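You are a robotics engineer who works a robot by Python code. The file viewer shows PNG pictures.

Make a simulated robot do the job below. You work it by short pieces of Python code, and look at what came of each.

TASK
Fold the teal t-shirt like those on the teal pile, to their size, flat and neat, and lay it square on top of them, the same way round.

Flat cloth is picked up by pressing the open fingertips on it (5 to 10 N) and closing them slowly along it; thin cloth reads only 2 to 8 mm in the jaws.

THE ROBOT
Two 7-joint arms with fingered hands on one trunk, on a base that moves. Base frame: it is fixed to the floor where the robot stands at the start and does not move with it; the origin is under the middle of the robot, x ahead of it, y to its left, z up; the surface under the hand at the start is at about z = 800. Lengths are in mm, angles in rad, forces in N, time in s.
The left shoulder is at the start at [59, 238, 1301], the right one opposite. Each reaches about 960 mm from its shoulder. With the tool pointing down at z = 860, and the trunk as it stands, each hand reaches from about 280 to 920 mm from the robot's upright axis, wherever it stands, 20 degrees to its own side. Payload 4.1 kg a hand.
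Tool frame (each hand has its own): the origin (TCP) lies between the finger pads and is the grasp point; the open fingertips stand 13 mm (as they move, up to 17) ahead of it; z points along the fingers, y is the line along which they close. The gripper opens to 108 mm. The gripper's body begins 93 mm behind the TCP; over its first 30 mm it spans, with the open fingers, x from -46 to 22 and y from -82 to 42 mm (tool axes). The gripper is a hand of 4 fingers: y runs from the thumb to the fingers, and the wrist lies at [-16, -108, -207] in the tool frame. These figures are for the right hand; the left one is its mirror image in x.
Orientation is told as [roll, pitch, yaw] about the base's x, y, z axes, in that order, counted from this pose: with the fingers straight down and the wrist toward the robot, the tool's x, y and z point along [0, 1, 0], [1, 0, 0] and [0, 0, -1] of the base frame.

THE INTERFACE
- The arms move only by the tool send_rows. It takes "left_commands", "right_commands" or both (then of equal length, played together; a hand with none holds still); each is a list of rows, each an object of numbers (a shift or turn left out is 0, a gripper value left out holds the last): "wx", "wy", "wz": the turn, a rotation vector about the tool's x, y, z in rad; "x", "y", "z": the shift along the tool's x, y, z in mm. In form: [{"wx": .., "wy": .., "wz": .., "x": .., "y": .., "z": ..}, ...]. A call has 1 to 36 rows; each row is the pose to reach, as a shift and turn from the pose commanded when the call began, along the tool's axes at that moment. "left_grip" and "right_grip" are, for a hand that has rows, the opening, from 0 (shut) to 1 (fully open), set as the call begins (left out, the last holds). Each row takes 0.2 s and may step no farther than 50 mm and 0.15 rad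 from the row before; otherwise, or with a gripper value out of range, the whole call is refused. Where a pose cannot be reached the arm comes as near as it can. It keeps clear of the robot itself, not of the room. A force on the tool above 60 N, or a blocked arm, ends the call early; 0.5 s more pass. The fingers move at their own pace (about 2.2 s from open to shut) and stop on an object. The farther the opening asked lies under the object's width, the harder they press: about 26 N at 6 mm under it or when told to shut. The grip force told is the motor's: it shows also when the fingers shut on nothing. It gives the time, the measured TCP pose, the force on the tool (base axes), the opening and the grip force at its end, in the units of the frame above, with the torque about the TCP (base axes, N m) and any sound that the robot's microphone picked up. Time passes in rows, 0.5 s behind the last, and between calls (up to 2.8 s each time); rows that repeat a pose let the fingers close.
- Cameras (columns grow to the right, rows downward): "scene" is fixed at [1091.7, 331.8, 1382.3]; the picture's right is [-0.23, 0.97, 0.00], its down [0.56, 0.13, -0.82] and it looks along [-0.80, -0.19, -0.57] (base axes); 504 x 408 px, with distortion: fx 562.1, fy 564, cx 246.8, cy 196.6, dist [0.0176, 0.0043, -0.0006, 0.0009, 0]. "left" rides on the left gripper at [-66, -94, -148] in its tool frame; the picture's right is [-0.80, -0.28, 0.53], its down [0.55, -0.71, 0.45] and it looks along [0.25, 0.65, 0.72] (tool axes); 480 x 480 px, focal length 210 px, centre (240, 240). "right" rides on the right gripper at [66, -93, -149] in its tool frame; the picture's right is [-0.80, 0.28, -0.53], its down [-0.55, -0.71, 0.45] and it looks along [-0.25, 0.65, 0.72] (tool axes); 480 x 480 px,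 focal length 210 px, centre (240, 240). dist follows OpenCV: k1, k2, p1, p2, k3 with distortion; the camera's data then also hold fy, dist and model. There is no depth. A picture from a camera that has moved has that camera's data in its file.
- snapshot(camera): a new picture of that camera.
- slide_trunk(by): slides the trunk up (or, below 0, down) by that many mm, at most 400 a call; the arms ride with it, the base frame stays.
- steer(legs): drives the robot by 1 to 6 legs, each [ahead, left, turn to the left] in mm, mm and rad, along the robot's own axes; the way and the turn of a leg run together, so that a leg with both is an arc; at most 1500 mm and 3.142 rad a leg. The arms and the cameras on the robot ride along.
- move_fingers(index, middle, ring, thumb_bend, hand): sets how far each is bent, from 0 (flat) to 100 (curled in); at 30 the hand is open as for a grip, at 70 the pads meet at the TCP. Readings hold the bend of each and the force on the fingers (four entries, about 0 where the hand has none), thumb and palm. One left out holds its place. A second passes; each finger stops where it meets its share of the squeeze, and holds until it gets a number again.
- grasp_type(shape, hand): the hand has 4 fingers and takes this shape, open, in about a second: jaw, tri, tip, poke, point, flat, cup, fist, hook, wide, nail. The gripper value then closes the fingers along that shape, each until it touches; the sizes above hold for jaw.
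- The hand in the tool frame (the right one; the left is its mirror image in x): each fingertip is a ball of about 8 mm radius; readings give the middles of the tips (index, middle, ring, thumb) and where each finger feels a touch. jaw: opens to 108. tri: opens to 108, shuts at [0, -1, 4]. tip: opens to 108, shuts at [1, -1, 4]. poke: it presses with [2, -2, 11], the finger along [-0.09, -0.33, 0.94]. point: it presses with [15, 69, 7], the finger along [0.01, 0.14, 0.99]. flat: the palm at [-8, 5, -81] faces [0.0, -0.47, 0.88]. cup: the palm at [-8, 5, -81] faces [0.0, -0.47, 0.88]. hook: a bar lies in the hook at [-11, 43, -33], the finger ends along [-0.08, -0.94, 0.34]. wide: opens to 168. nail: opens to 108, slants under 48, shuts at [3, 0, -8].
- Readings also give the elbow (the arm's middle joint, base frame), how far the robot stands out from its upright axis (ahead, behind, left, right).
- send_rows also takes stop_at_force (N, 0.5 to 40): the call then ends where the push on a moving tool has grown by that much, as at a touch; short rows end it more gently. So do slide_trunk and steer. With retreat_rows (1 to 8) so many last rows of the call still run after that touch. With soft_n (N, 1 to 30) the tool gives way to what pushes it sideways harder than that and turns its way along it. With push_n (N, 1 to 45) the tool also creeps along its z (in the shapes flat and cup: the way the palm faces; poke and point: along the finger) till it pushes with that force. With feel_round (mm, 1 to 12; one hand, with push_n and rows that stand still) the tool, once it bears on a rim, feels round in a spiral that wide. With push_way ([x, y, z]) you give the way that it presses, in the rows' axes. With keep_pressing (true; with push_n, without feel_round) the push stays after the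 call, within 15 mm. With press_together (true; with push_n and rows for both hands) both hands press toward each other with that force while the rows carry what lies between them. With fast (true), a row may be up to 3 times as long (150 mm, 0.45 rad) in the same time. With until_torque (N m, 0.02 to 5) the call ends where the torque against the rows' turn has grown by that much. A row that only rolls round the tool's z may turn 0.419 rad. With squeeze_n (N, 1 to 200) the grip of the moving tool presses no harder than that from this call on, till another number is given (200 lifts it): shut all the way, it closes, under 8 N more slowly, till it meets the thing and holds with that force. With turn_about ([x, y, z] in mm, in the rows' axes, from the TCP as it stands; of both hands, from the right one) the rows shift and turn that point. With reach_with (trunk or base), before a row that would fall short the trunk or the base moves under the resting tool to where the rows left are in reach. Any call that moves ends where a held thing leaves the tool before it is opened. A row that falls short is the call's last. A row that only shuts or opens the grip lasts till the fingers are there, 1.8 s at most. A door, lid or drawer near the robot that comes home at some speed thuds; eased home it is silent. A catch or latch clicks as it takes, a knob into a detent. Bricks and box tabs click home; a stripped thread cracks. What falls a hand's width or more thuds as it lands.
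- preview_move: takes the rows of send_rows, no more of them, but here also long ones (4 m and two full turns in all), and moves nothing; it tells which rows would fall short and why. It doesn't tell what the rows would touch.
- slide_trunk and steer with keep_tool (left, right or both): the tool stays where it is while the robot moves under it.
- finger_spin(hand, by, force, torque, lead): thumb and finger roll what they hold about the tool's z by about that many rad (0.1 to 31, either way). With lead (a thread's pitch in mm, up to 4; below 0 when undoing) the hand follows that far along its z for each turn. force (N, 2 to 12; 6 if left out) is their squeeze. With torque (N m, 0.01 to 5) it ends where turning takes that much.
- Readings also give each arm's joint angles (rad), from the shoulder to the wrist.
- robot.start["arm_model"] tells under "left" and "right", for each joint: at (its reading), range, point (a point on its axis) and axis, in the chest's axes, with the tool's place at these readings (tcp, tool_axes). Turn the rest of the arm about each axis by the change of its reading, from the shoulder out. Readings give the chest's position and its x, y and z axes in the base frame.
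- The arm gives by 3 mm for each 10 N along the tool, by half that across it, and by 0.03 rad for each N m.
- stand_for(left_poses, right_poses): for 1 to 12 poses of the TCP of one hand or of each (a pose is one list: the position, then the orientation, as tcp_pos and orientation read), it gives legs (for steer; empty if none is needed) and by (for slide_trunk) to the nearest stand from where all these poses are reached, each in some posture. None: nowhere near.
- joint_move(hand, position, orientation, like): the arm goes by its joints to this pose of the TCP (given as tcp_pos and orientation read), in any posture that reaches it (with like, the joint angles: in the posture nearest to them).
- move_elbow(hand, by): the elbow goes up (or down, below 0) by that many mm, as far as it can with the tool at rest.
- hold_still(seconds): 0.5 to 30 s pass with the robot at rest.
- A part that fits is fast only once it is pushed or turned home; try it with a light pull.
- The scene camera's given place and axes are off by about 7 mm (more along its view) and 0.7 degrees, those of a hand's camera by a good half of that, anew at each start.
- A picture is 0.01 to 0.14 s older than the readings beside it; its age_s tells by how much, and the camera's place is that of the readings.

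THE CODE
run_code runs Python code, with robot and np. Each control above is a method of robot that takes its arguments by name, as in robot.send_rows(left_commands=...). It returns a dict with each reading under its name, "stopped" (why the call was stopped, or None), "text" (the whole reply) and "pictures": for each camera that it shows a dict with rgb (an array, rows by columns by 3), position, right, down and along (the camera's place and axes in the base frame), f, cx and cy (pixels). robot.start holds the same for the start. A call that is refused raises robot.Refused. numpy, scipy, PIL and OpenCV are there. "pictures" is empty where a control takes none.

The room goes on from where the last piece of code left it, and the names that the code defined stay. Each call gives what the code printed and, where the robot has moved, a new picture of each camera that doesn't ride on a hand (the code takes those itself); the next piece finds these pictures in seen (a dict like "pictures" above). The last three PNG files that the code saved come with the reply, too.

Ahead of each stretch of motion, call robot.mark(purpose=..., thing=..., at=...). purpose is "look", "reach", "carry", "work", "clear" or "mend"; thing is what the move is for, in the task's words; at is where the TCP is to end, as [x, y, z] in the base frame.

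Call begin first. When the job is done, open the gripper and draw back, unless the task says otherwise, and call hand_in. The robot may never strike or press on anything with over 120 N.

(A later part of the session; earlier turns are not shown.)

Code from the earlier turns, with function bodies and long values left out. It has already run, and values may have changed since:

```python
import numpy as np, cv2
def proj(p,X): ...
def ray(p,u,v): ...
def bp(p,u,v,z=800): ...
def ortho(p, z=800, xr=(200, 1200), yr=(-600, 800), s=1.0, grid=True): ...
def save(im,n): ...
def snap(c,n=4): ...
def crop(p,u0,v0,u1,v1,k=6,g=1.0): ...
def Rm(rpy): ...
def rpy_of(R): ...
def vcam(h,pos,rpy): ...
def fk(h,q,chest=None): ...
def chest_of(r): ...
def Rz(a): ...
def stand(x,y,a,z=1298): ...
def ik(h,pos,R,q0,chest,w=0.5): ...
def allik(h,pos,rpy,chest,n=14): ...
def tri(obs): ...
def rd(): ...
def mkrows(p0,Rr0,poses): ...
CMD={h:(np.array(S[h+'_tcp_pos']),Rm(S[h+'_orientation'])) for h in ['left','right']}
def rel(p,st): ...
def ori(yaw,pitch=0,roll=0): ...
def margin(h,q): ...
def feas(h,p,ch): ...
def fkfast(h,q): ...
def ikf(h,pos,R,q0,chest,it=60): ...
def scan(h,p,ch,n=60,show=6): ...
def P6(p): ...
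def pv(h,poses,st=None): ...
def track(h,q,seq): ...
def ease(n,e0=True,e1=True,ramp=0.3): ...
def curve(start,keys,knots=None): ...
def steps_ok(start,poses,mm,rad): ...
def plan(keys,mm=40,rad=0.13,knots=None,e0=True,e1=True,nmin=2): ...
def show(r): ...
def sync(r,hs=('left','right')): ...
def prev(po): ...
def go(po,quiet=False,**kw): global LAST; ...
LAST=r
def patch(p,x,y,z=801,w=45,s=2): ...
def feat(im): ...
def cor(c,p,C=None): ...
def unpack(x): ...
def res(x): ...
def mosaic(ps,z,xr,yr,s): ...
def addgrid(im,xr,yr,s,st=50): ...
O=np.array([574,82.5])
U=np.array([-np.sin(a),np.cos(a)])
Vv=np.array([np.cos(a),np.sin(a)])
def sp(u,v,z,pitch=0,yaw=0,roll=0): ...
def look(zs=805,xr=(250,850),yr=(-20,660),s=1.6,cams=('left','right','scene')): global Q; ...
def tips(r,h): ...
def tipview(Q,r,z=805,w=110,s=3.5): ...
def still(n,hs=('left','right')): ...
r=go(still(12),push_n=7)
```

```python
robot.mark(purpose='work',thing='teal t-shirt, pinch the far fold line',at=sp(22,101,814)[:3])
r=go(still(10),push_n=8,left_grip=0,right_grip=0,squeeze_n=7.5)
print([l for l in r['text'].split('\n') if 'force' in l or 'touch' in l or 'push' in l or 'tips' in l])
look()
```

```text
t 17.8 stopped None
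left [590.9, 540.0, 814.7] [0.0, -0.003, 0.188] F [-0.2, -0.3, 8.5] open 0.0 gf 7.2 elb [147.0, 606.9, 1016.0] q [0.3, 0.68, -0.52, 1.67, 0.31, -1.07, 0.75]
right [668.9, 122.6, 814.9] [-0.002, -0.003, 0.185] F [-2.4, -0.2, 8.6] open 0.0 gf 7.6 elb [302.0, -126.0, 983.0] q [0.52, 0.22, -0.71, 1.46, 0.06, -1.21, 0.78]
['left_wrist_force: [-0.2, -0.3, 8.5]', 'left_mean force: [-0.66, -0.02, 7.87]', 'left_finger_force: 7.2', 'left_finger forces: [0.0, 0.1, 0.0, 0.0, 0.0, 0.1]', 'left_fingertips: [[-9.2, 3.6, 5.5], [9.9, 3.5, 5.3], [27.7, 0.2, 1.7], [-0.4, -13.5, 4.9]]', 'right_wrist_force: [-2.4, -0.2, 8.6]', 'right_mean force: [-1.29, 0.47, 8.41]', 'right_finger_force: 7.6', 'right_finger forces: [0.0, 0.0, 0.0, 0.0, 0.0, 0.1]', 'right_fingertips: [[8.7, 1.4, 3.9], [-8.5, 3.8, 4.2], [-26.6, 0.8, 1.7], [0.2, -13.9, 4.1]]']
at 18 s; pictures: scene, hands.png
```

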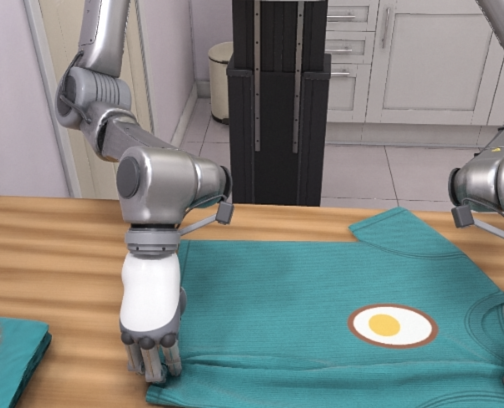

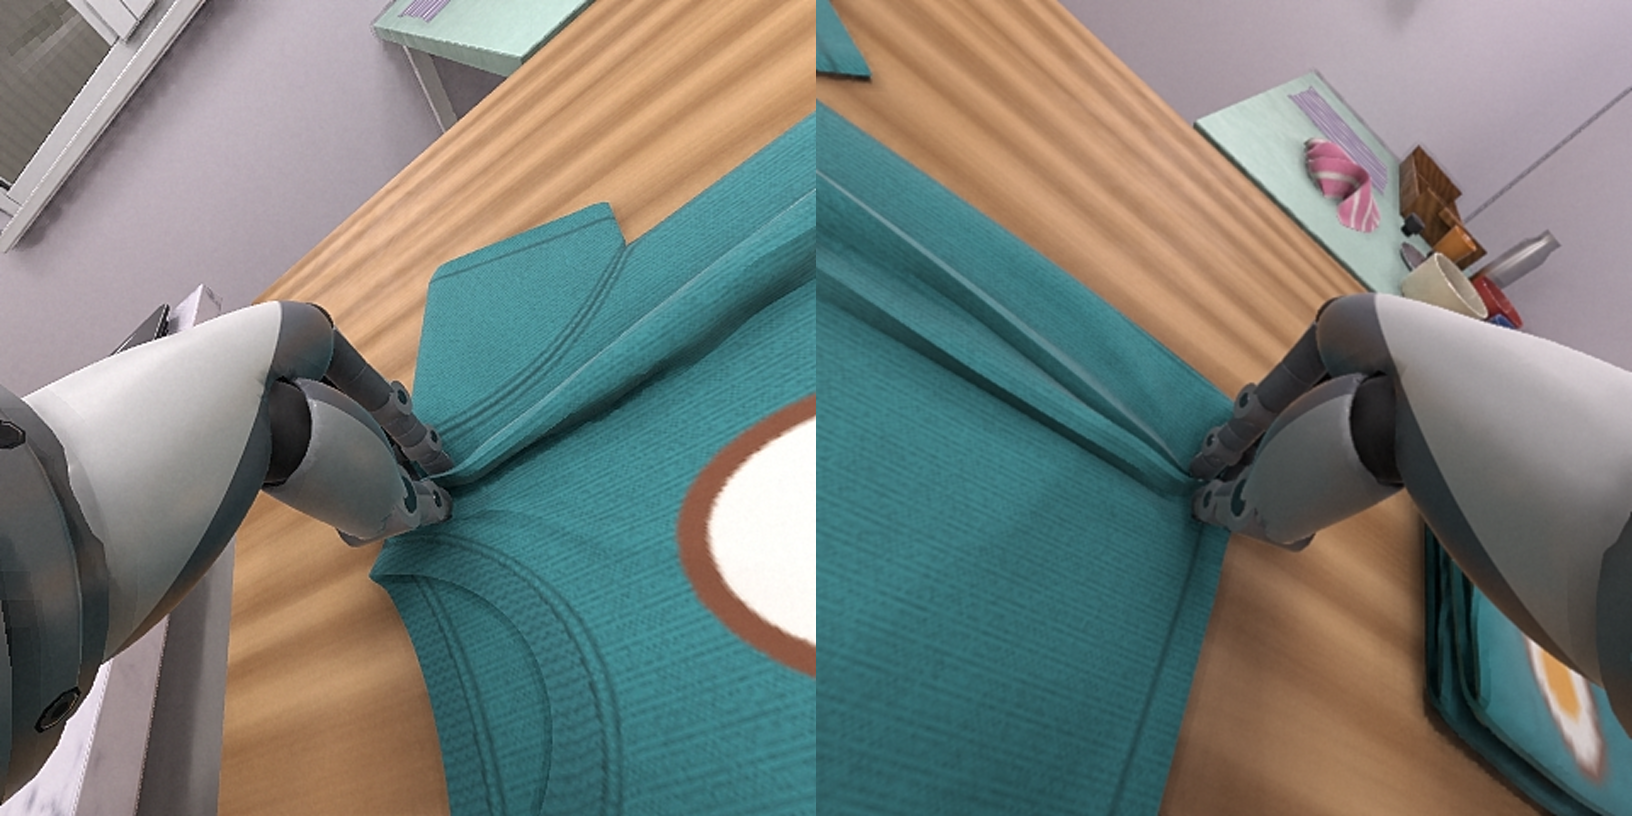

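```python
def both(v,z,pitch=0,uL=449,uR=20): return sp(uL,v,z,pitch),sp(uR,v,z,pitch)
def bk(lst,**kw):
    ps=[both(*k,**kw) for k in lst];return {'left':[p[0] for p in ps],'right':[p[1] for p in ps]}
print(prev(plan(bk([(80,860),(-55,1000)])))['text'][:0])
po=plan(bk([(99,825),(70,870)]),mm=15)
robot.mark(purpose='work',thing='teal t-shirt, fold the far side under',at=sp(20,110,825)[:3])
r=go(po,left_grip=0,right_grip=0,squeeze_n=200)
print([l for l in r['text'].split('\n') if 'force' in l or 'touch' in l or 'push' in l or 'tips' in l])
look()
```

```text
8 rows ['every row is in reach']

t 19.5 stopped None
left [557.6, 537.1, 865.3] [0.0, 0.0, 0.189] F [-1.0, -1.2, 0.3] open 0.0 gf 26.3 elb [123.0, 629.0, 1027.0] q [0.24, 0.76, -0.47, 1.9, 0.34, -1.22, 0.78]
right [639.3, 115.1, 867.2] [0.002, -0.002, 0.188] F [-1.4, 1.7, -0.5] open 0.0 gf 25.5 elb [293.0, -142.0, 979.0] q [0.49, 0.25, -0.68, 1.69, 0.08, -1.39, 0.76]
['left_wrist_force: [-1.0, -1.2, 0.3]', 'left_finger_force: 26.3', 'left_finger forces: [0.1, 0.0, 0.0, 0.0, 0.1, 0.0]', 'left_fingertips: [[-9.9, 1.6, 4.2], [6.0, 2.2, 5.2], [26.9, 0.4, 0.8], [0.8, -11.9, 4.6]]', 'right_wrist_force: [-1.4, 1.7, -0.5]', 'right_finger_force: 25.5', 'right_finger forces: [0.0, 0.0, 0.0, 0.0, 0.0, 0.0]', 'right_fingertips: [[9.9, 2.5, 4.0], [-11.4, 1.7, 4.5], [-26.6, -0.4, 0.3], [1.1, -10.0, 3.7]]']
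at 20 s; pictures: scene, hands.png
```

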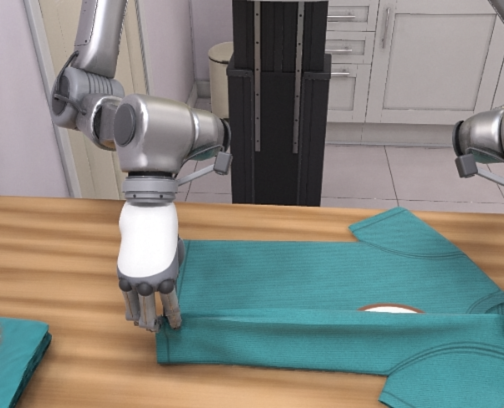

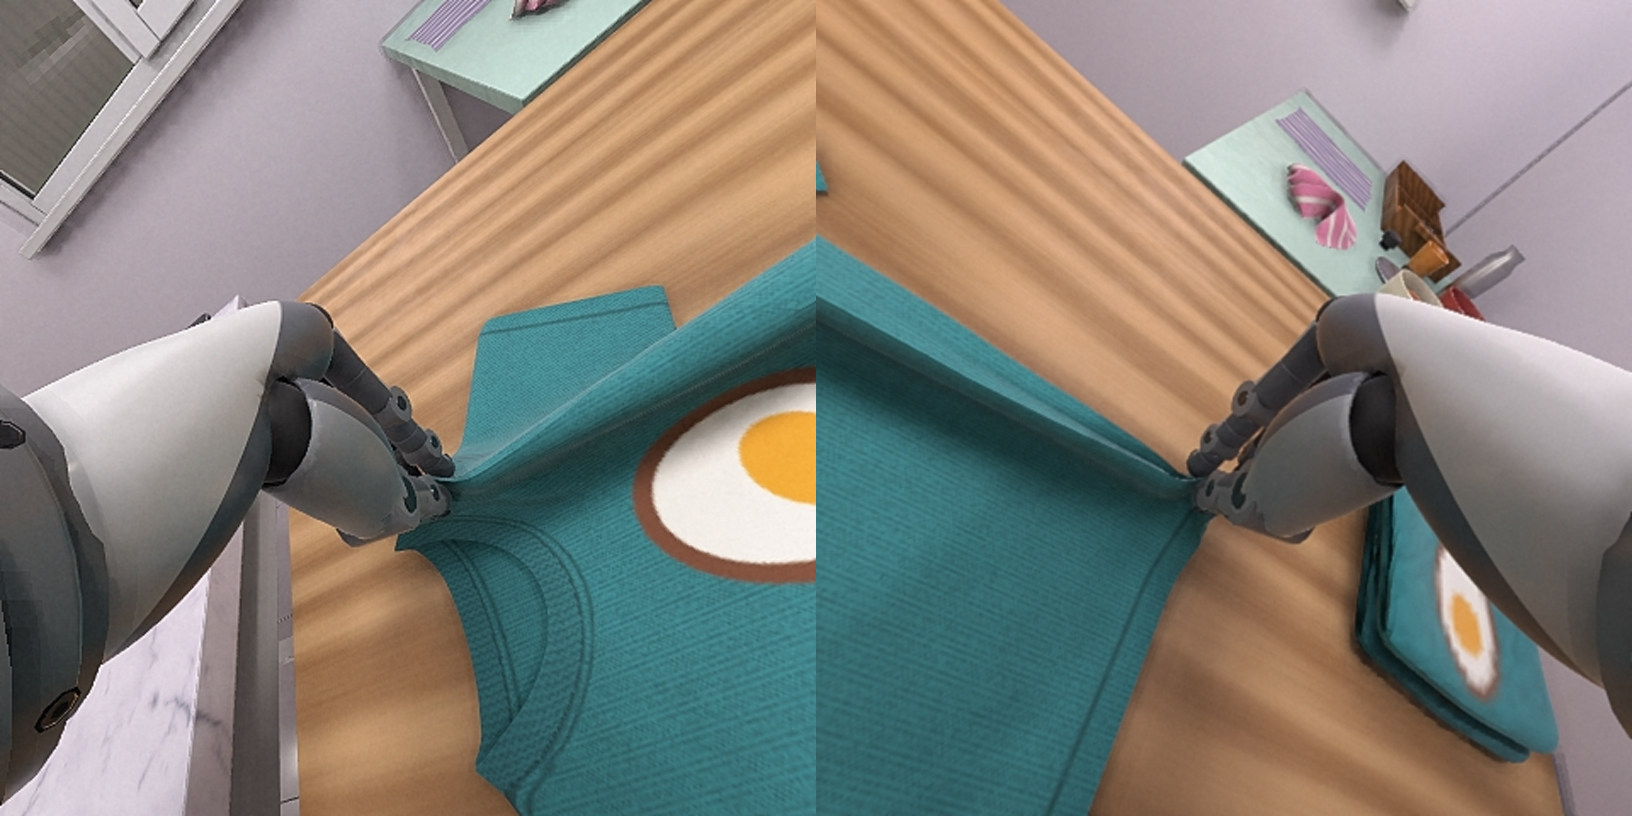

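```python
sync(LAST)
po=plan(bk([(-50,1000)]),mm=22);prev(po)
r=go(po)
look()
save(cv2.resize(Q['scene']['rgb'],None,fx=2.4,fy=2.4,interpolation=cv2.INTER_CUBIC),'s.png')
```

```text
10 rows ['every row is in reach']
t 22.3 stopped None
left [441.5, 513.7, 1000.2] [0.0, 0.0, 0.189] F [-1.9, -0.9, -1.3] open 0.0 gf 26.0 elb [70.0, 679.0, 1069.0] q [0.11, 0.94, -0.3, 2.46, 0.49, -1.58, 0.93]
right [521.4, 92.2, 1000.2] [0.002, 0.002, 0.188] F [-1.1, 1.4, -0.4] open 0.0 gf 25.4 elb [283.0, -149.0, 973.0] q [0.46, 0.26, -0.66, 2.26, 0.08, -1.93, 0.77]
at 23 s; pictures: scene, hands.png, s.png
```

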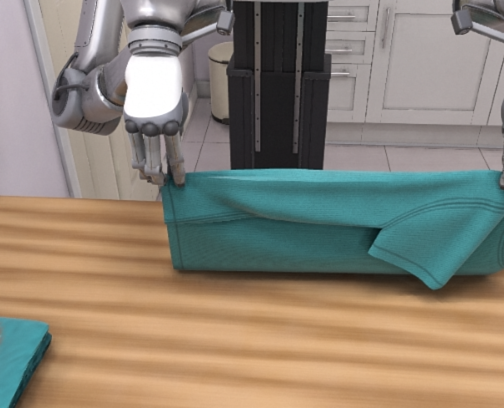

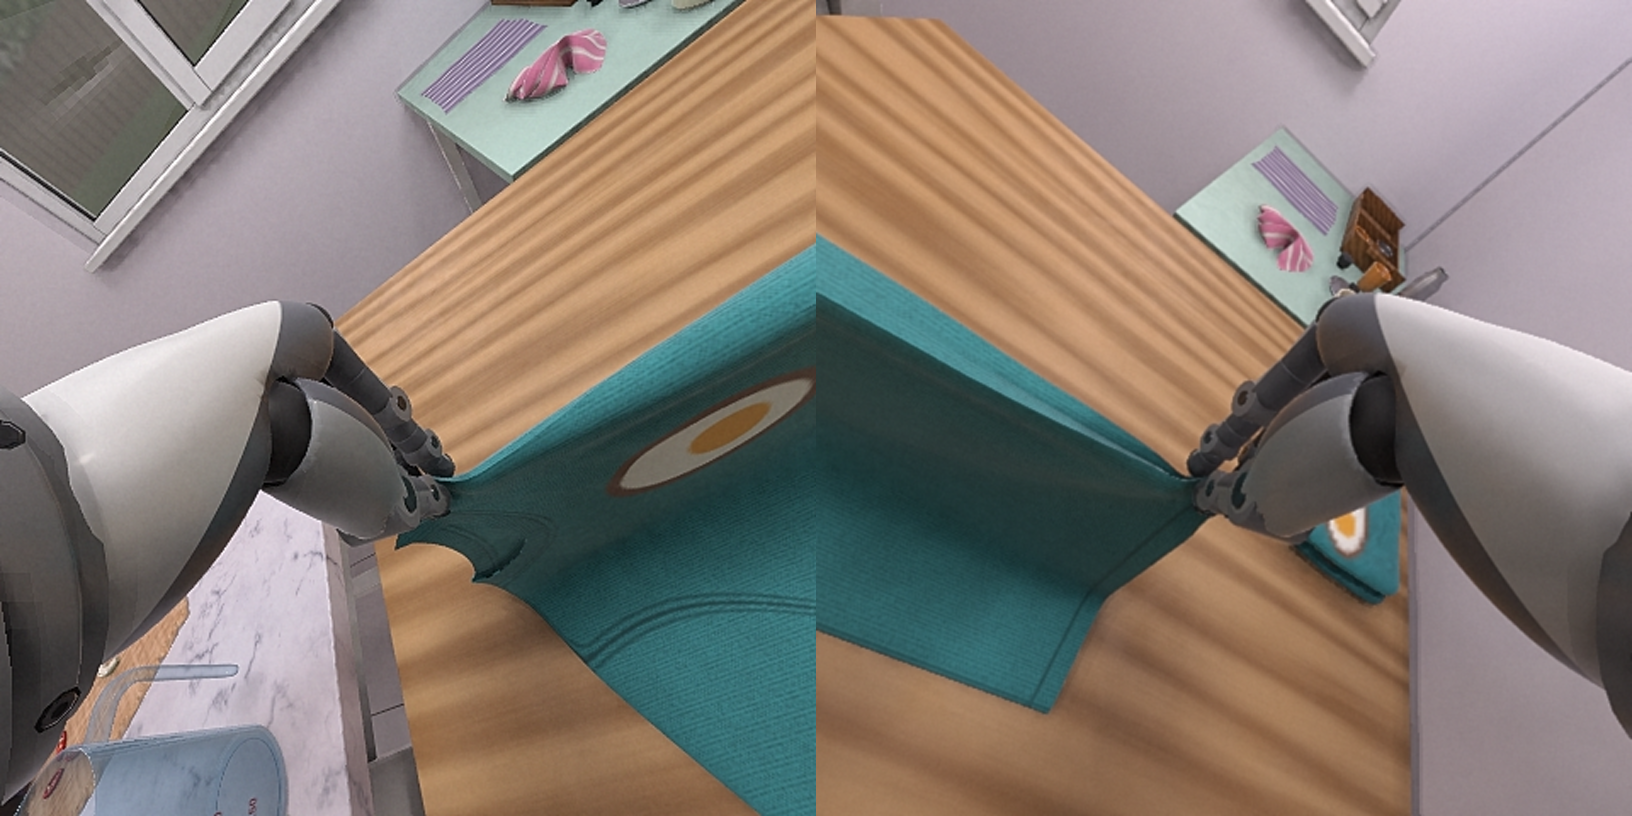

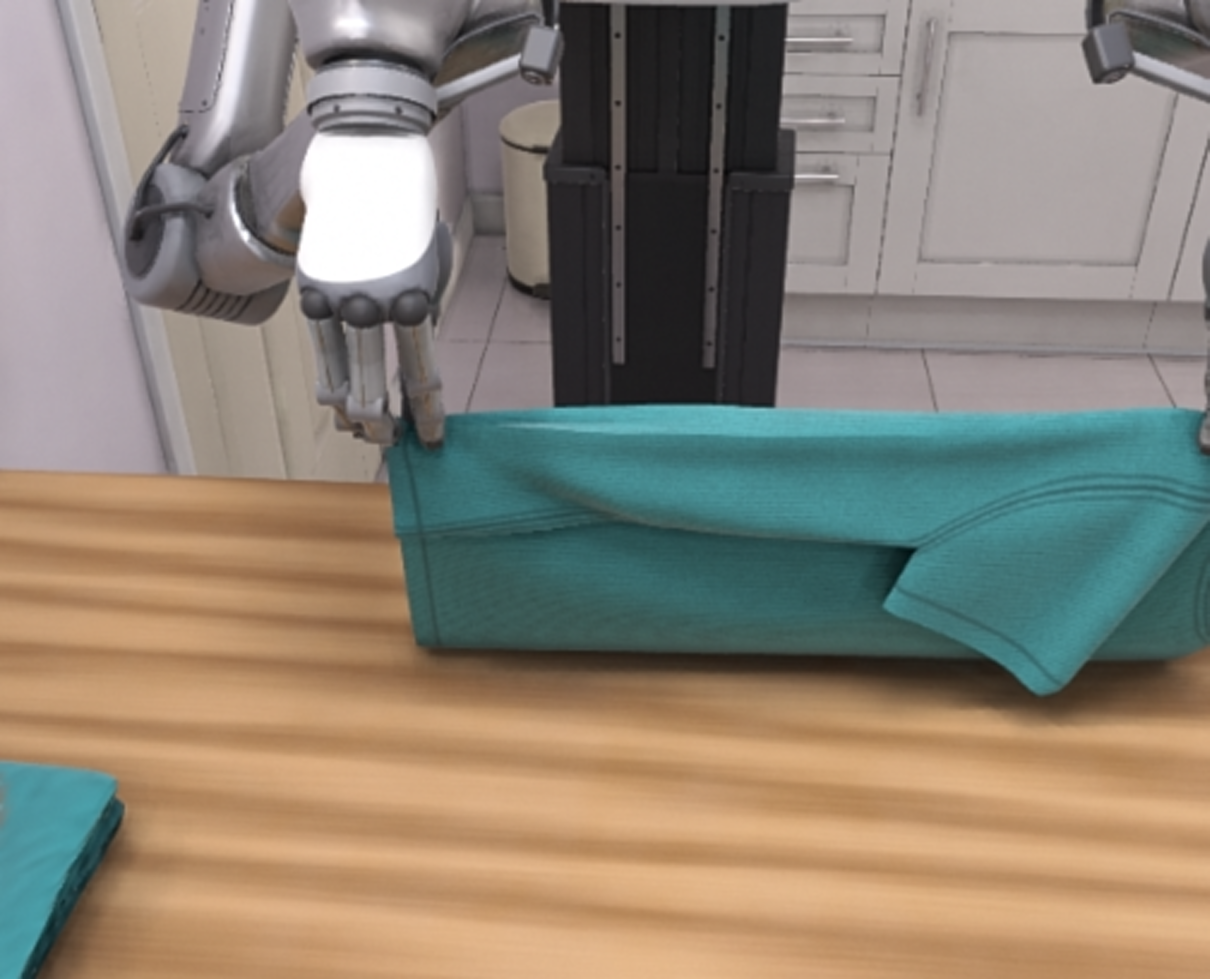

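```python
def uvz(X): d=np.array(X[:2])-O;return np.array([d@U,d@Vv,X[2]]).round(1)
sc=Q['scene']
for nm,(u_,v_) in {'tip':(1046/2.4,694/2.4),'inner':(885/2.4,604/2.4),'pit':(912/2.4,547/2.4),'hemcorner':(397/2.4,535/2.4),'midedge':(750/2.4,538/2.4),'ridge':(750/2.4,408/2.4),'ridgeR':(450/2.4,415/2.4),'ridgeL':(1180/2.4,409/2.4)}.items():
    print(nm,[uvz(bp(sc,u_,v_,z)).tolist() for z in ([802,820,840,860] if nm=='tip' else [880,900,920,940] if nm[0]!='r' else [980,990,1000])])
print('shadow',uvz(bp(sc,1055/2.4,712/2.4,801)),'body',uvz(bp(sc,420/2.4,648/2.4,810)))
print('hem near corner',uvz(bp(Q['right'],(1046-816)/1.7,713/1.7,803)))
```

```text
tip [[391.6, -60.5, 802.0], [384.0, -41.3, 820.0], [375.6, -20.1, 840.0], [367.1, 1.1, 860.0]]
inner [[284.2, -49.8, 880.0], [278.8, -25.8, 900.0], [273.3, -1.7, 920.0], [267.8, 22.4, 940.0]]
pit [[308.1, -104.3, 880.0], [301.7, -78.0, 900.0], [295.3, -51.8, 920.0], [288.8, -25.5, 940.0]]
hemcorner [[-9.5, -109.9, 880.0], [-3.3, -83.5, 900.0], [2.9, -57.0, 920.0], [9.0, -30.5, 940.0]]
midedge [[210.1, -111.3, 880.0], [207.6, -84.8, 900.0], [205.0, -58.3, 920.0], [202.5, -31.7, 940.0]]
ridge [[204.4, -101.4, 980.0], [203.0, -85.1, 990.0], [201.5, -68.8, 1000.0]]
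ridgeR [[33.6, -91.1, 980.0], [36.4, -75.0, 990.0], [39.2, -59.0, 1000.0]]
ridgeL [[445.1, -103.7, 980.0], [437.7, -87.4, 990.0], [430.4, -71.0, 1000.0]]
shadow [393.7 -46.1 801. ] body [  2.7 -84.  810. ]
hem near corner [  -0.  -165.7  803. ]
at 23 s; pictures: none, as the robot has not moved
```

```python
po=plan(bk([(-48,970),(-10,956,0.03),(35,940,0.08)]),mm=14);prev(po)
r=go(po)
look()
save(cv2.resize(Q['scene']['rgb'],None,fx=2.4,fy=2.4,interpolation=cv2.INTER_CUBIC),'s.png')
```

```text
13 rows ['every row is in reach']
t 26.7 stopped None
left [524.1, 529.5, 940.5] [-0.002, 0.08, 0.187] F [-1.8, -1.5, -1.1] open 0.0 gf 25.9 elb [129.0, 656.0, 1057.0] q [0.27, 0.85, -0.4, 2.11, 0.52, -1.47, 0.82]
right [604.7, 109.0, 939.8] [0.004, 0.084, 0.189] F [-1.4, 1.3, 0.5] open 0.0 gf 26.0 elb [310.0, -139.0, 990.0] q [0.54, 0.25, -0.62, 1.9, 0.18, -1.7, 0.74]
at 27 s; pictures: scene, hands.png, s.png
```

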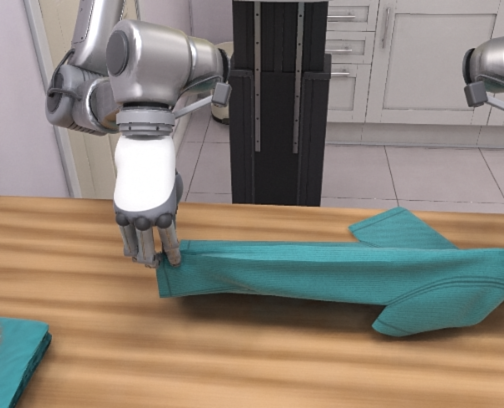

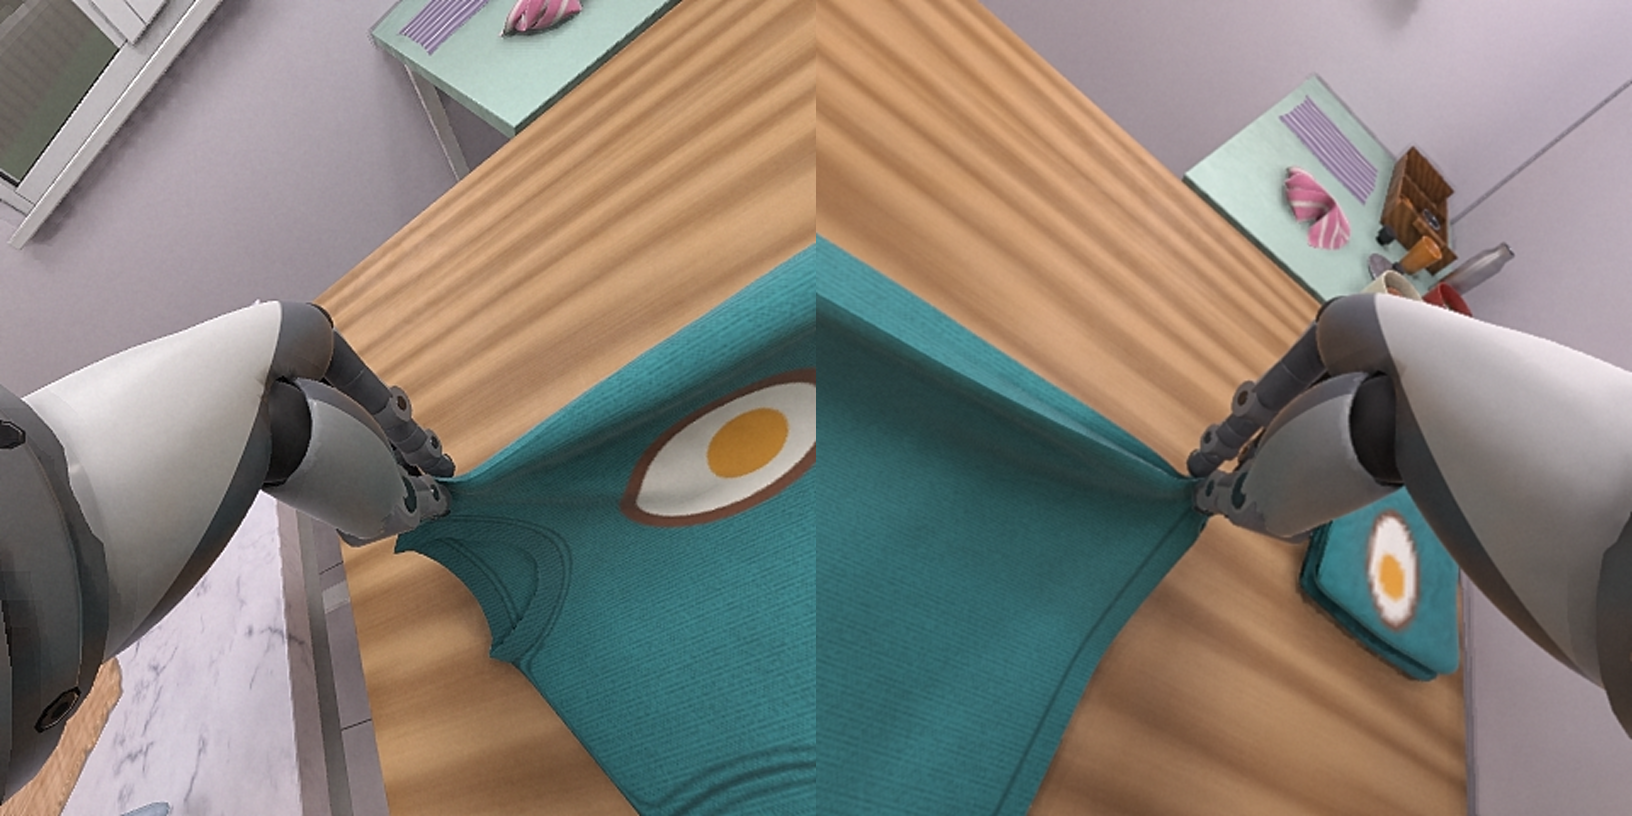

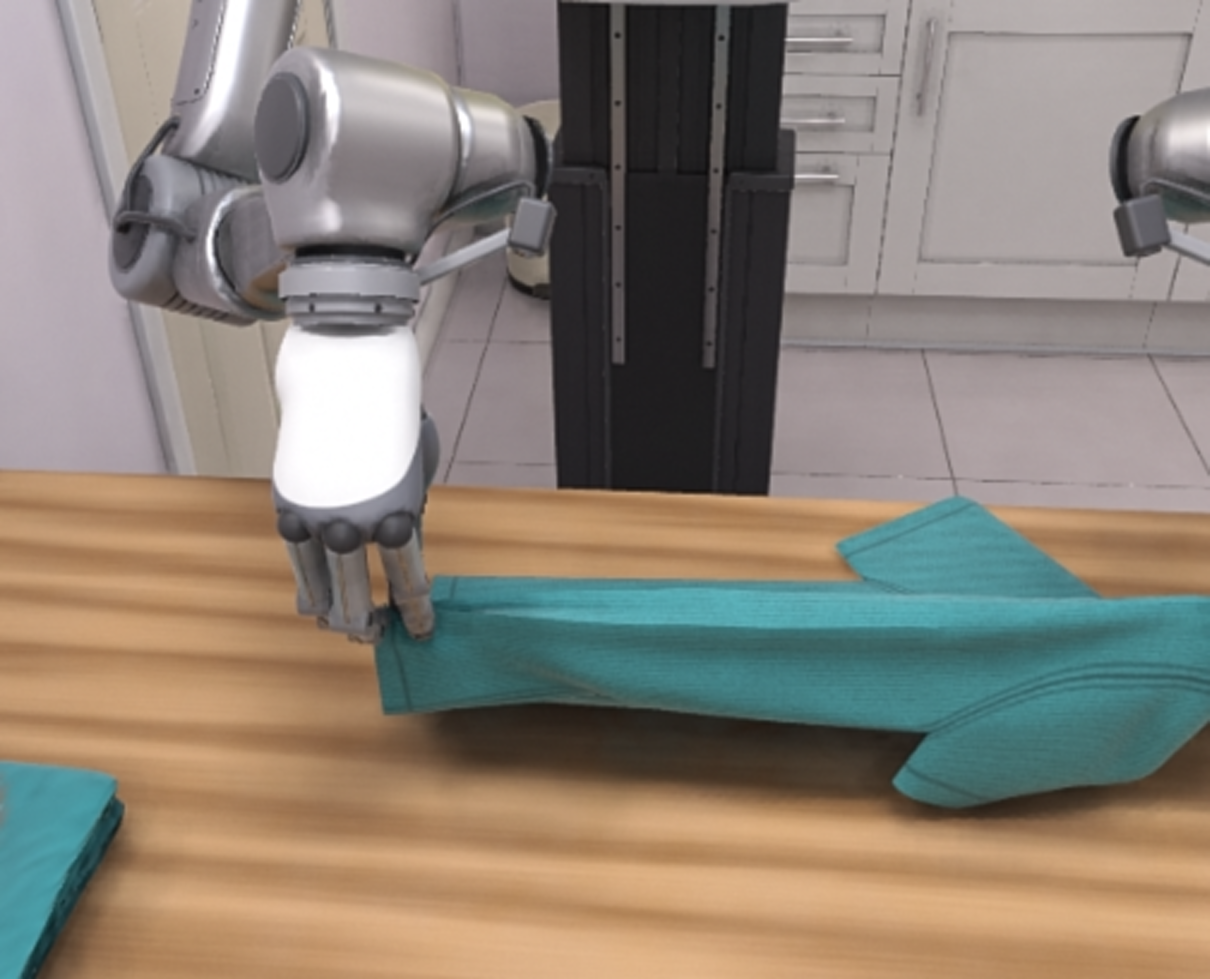

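```python
po=plan(bk([(58,905,0.15),(80,878,0.22),(108,860,0.3)]),mm=14);prev(po)
r=go(po)
look()
save(cv2.resize(Q['scene']['rgb'],None,fx=2.4,fy=2.4,interpolation=cv2.INTER_CUBIC),'s.png')
```

```text
10 rows ['every row is in reach']
t 29.2 stopped None
left [595.6, 544.2, 859.9] [0.003, 0.305, 0.185] F [-1.1, -0.5, 0.0] open 0.0 gf 26.3 elb [214.0, 617.0, 1060.0] q [0.5, 0.73, -0.52, 1.61, 0.67, -1.42, 0.65]
right [676.3, 122.5, 859.2] [0.0, 0.309, 0.189] F [-2.1, 1.6, -1.2] open 0.0 gf 26.2 elb [368.0, -106.0, 1037.0] q [0.74, 0.22, -0.66, 1.36, 0.42, -1.51, 0.7]
at 29 s; pictures: scene, hands.png, s.png
```

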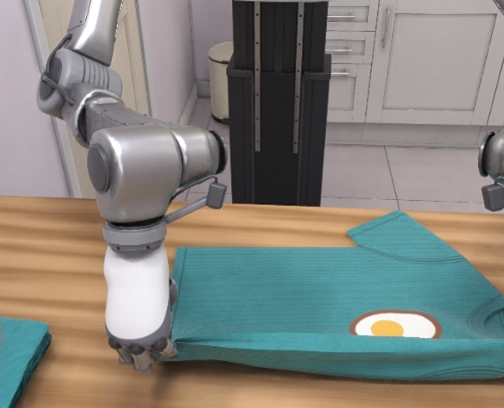

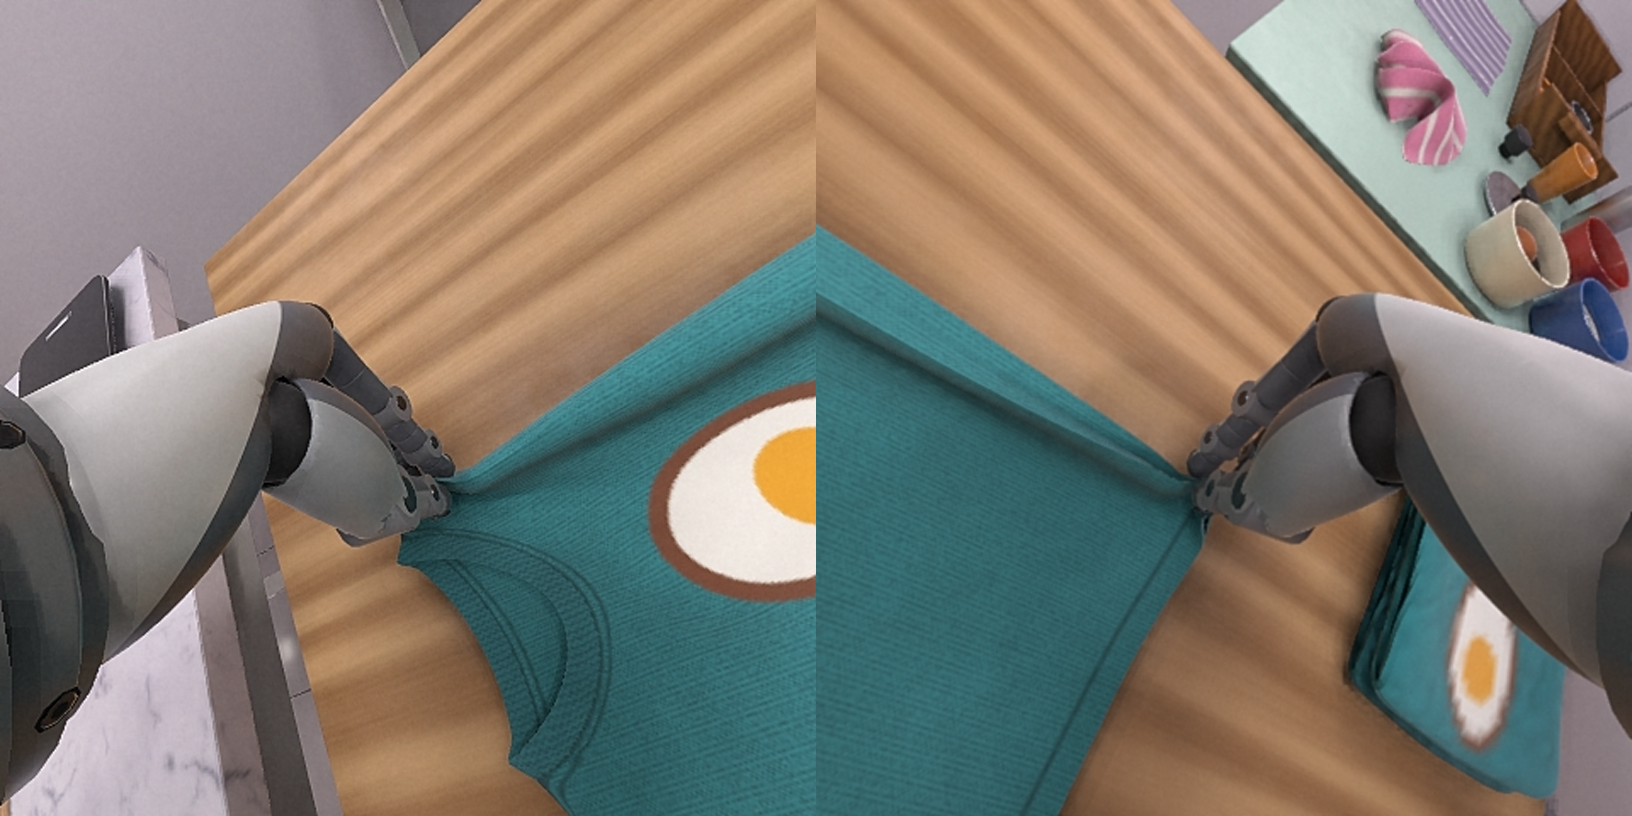

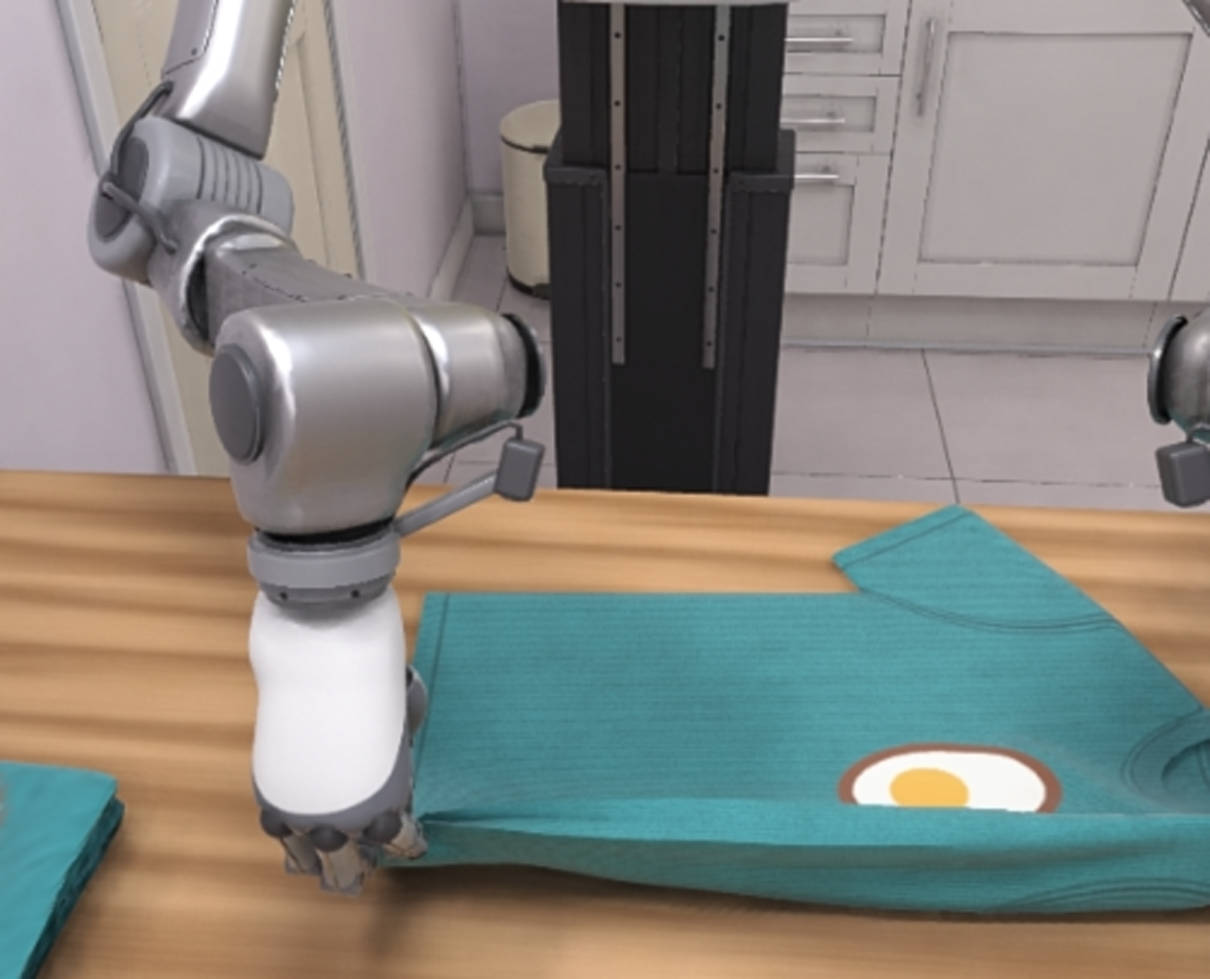

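```python
po=plan(bk([(128,840,0.36),(150,826,0.4)]),mm=12);prev(po)
r=go(po)
look()
save(mosaic([Q['scene']],803,(250,800),(0,640),1.8),'s.png')
```

```text
6 rows ['every row is in reach']
t 31.2 stopped None
left [636.3, 551.4, 825.9] [0.0, 0.396, 0.183] F [-0.2, -1.0, 0.0] open 0.0 gf 26.0 elb [268.0, 584.0, 1073.0] q [0.65, 0.64, -0.57, 1.27, 0.74, -1.36, 0.52]
right [717.2, 130.2, 825.8] [0.0, 0.403, 0.19] F [-1.4, 0.8, -1.1] open 0.0 gf 26.0 elb [400.0, -57.0, 1078.0] q [0.9, 0.14, -0.67, 0.94, 0.53, -1.36, 0.58]
at 31 s; pictures: scene, hands.png, s.png
```

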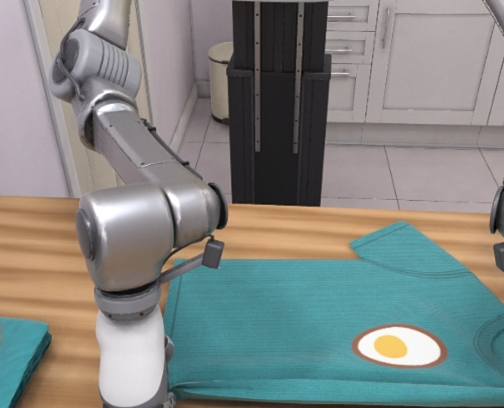

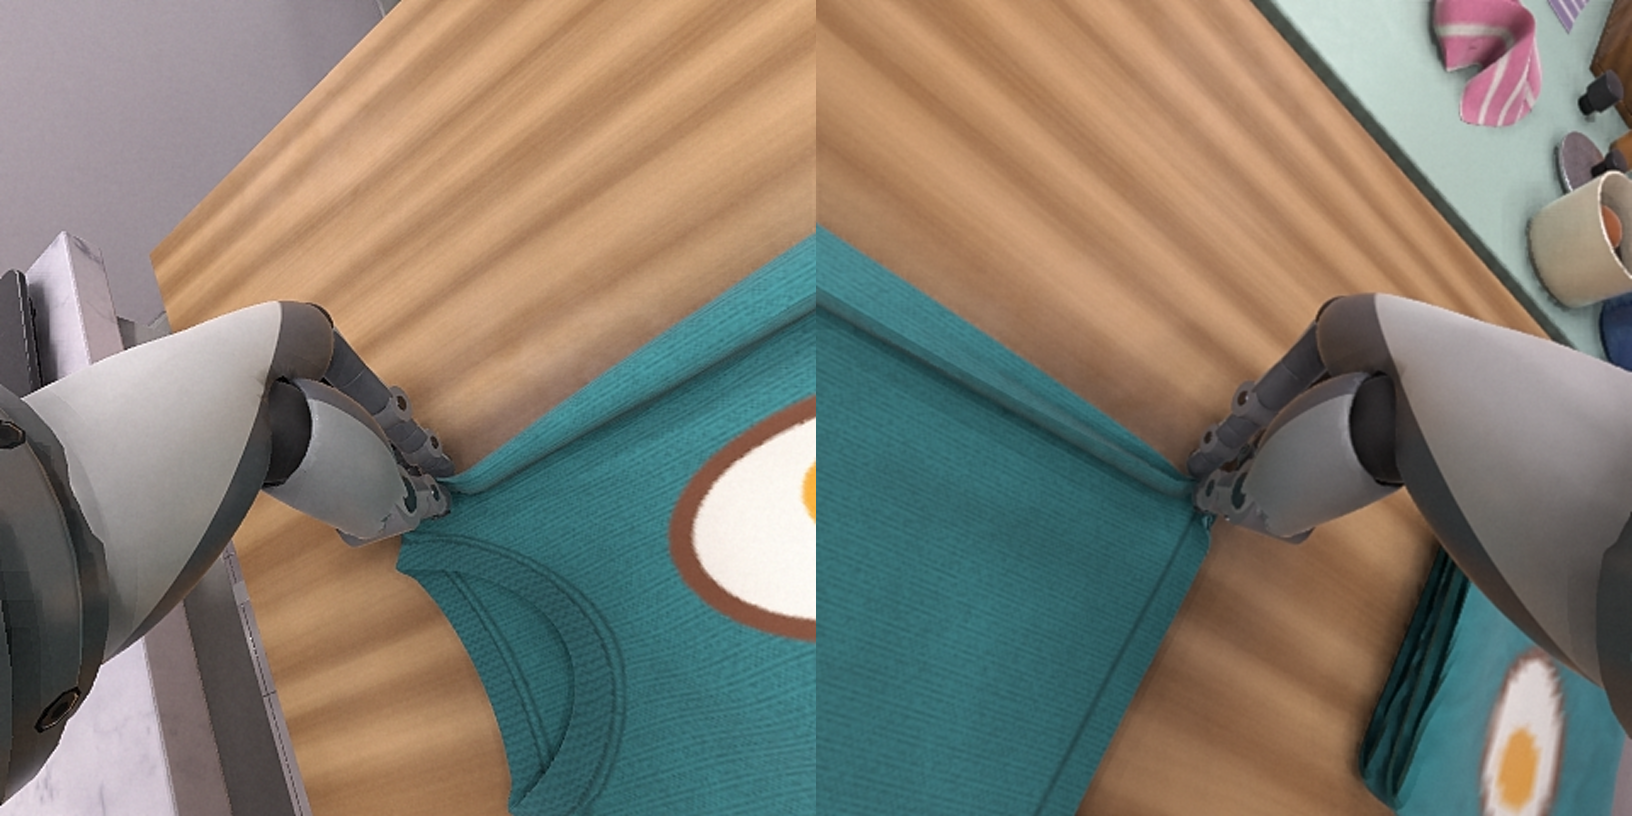

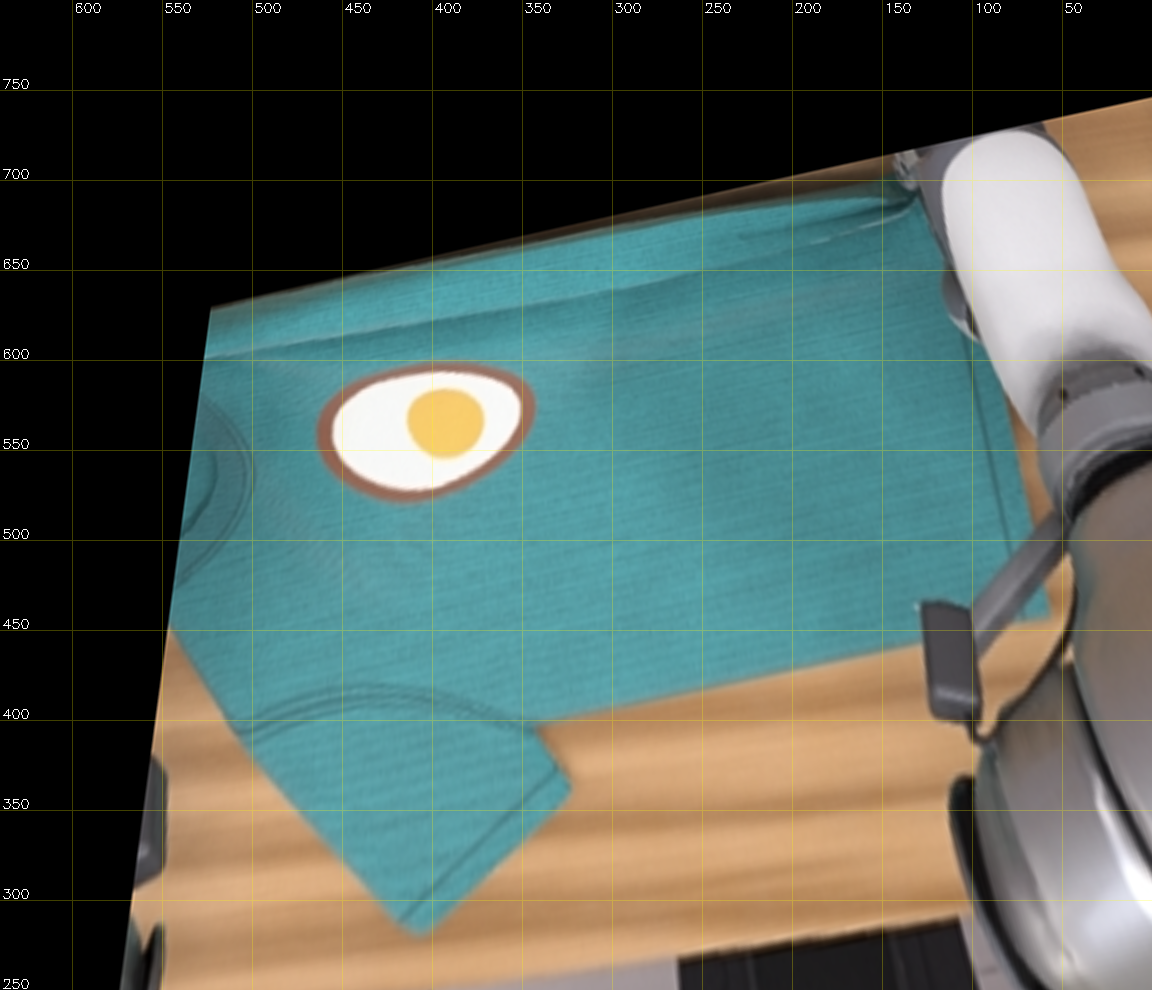

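```python
po=bk([(151,827,0.4),(153,828,0.4),(157,830,0.4),(163,834,0.4),(169,842,0.39),(173,855,0.35),(172,872,0.28),(165,890,0.2),(155,900,0.12)])
po={h:[P6(p) for p in v] for h,v in po.items()};prev(po)
robot.mark(purpose='clear',thing='teal t-shirt',at=sp(20,155,900)[:3])
r=go(po,left_grip=0.42,right_grip=0.42)
look()
save(cv2.resize(Q['scene']['rgb'],None,fx=2.4,fy=2.4,interpolation=cv2.INTER_CUBIC),'s.png')
```

```text
9 rows ['every row is in reach']
t 33.7 stopped None
left [641.7, 552.3, 900.0] [0.002, 0.124, 0.185] F [-1.2, 0.3, 0.1] open 44.6 gf 0.1 elb [224.0, 619.0, 1070.0] q [0.54, 0.74, -0.51, 1.61, 0.58, -1.31, 0.66]
right [722.4, 131.1, 899.7] [0.003, 0.124, 0.19] F [-2.4, 0.6, 0.7] open 46.1 gf 0.1 elb [379.0, -106.0, 1049.0] q [0.78, 0.23, -0.65, 1.36, 0.33, -1.4, 0.71]
at 34 s; pictures: scene, hands.png, s.png
```

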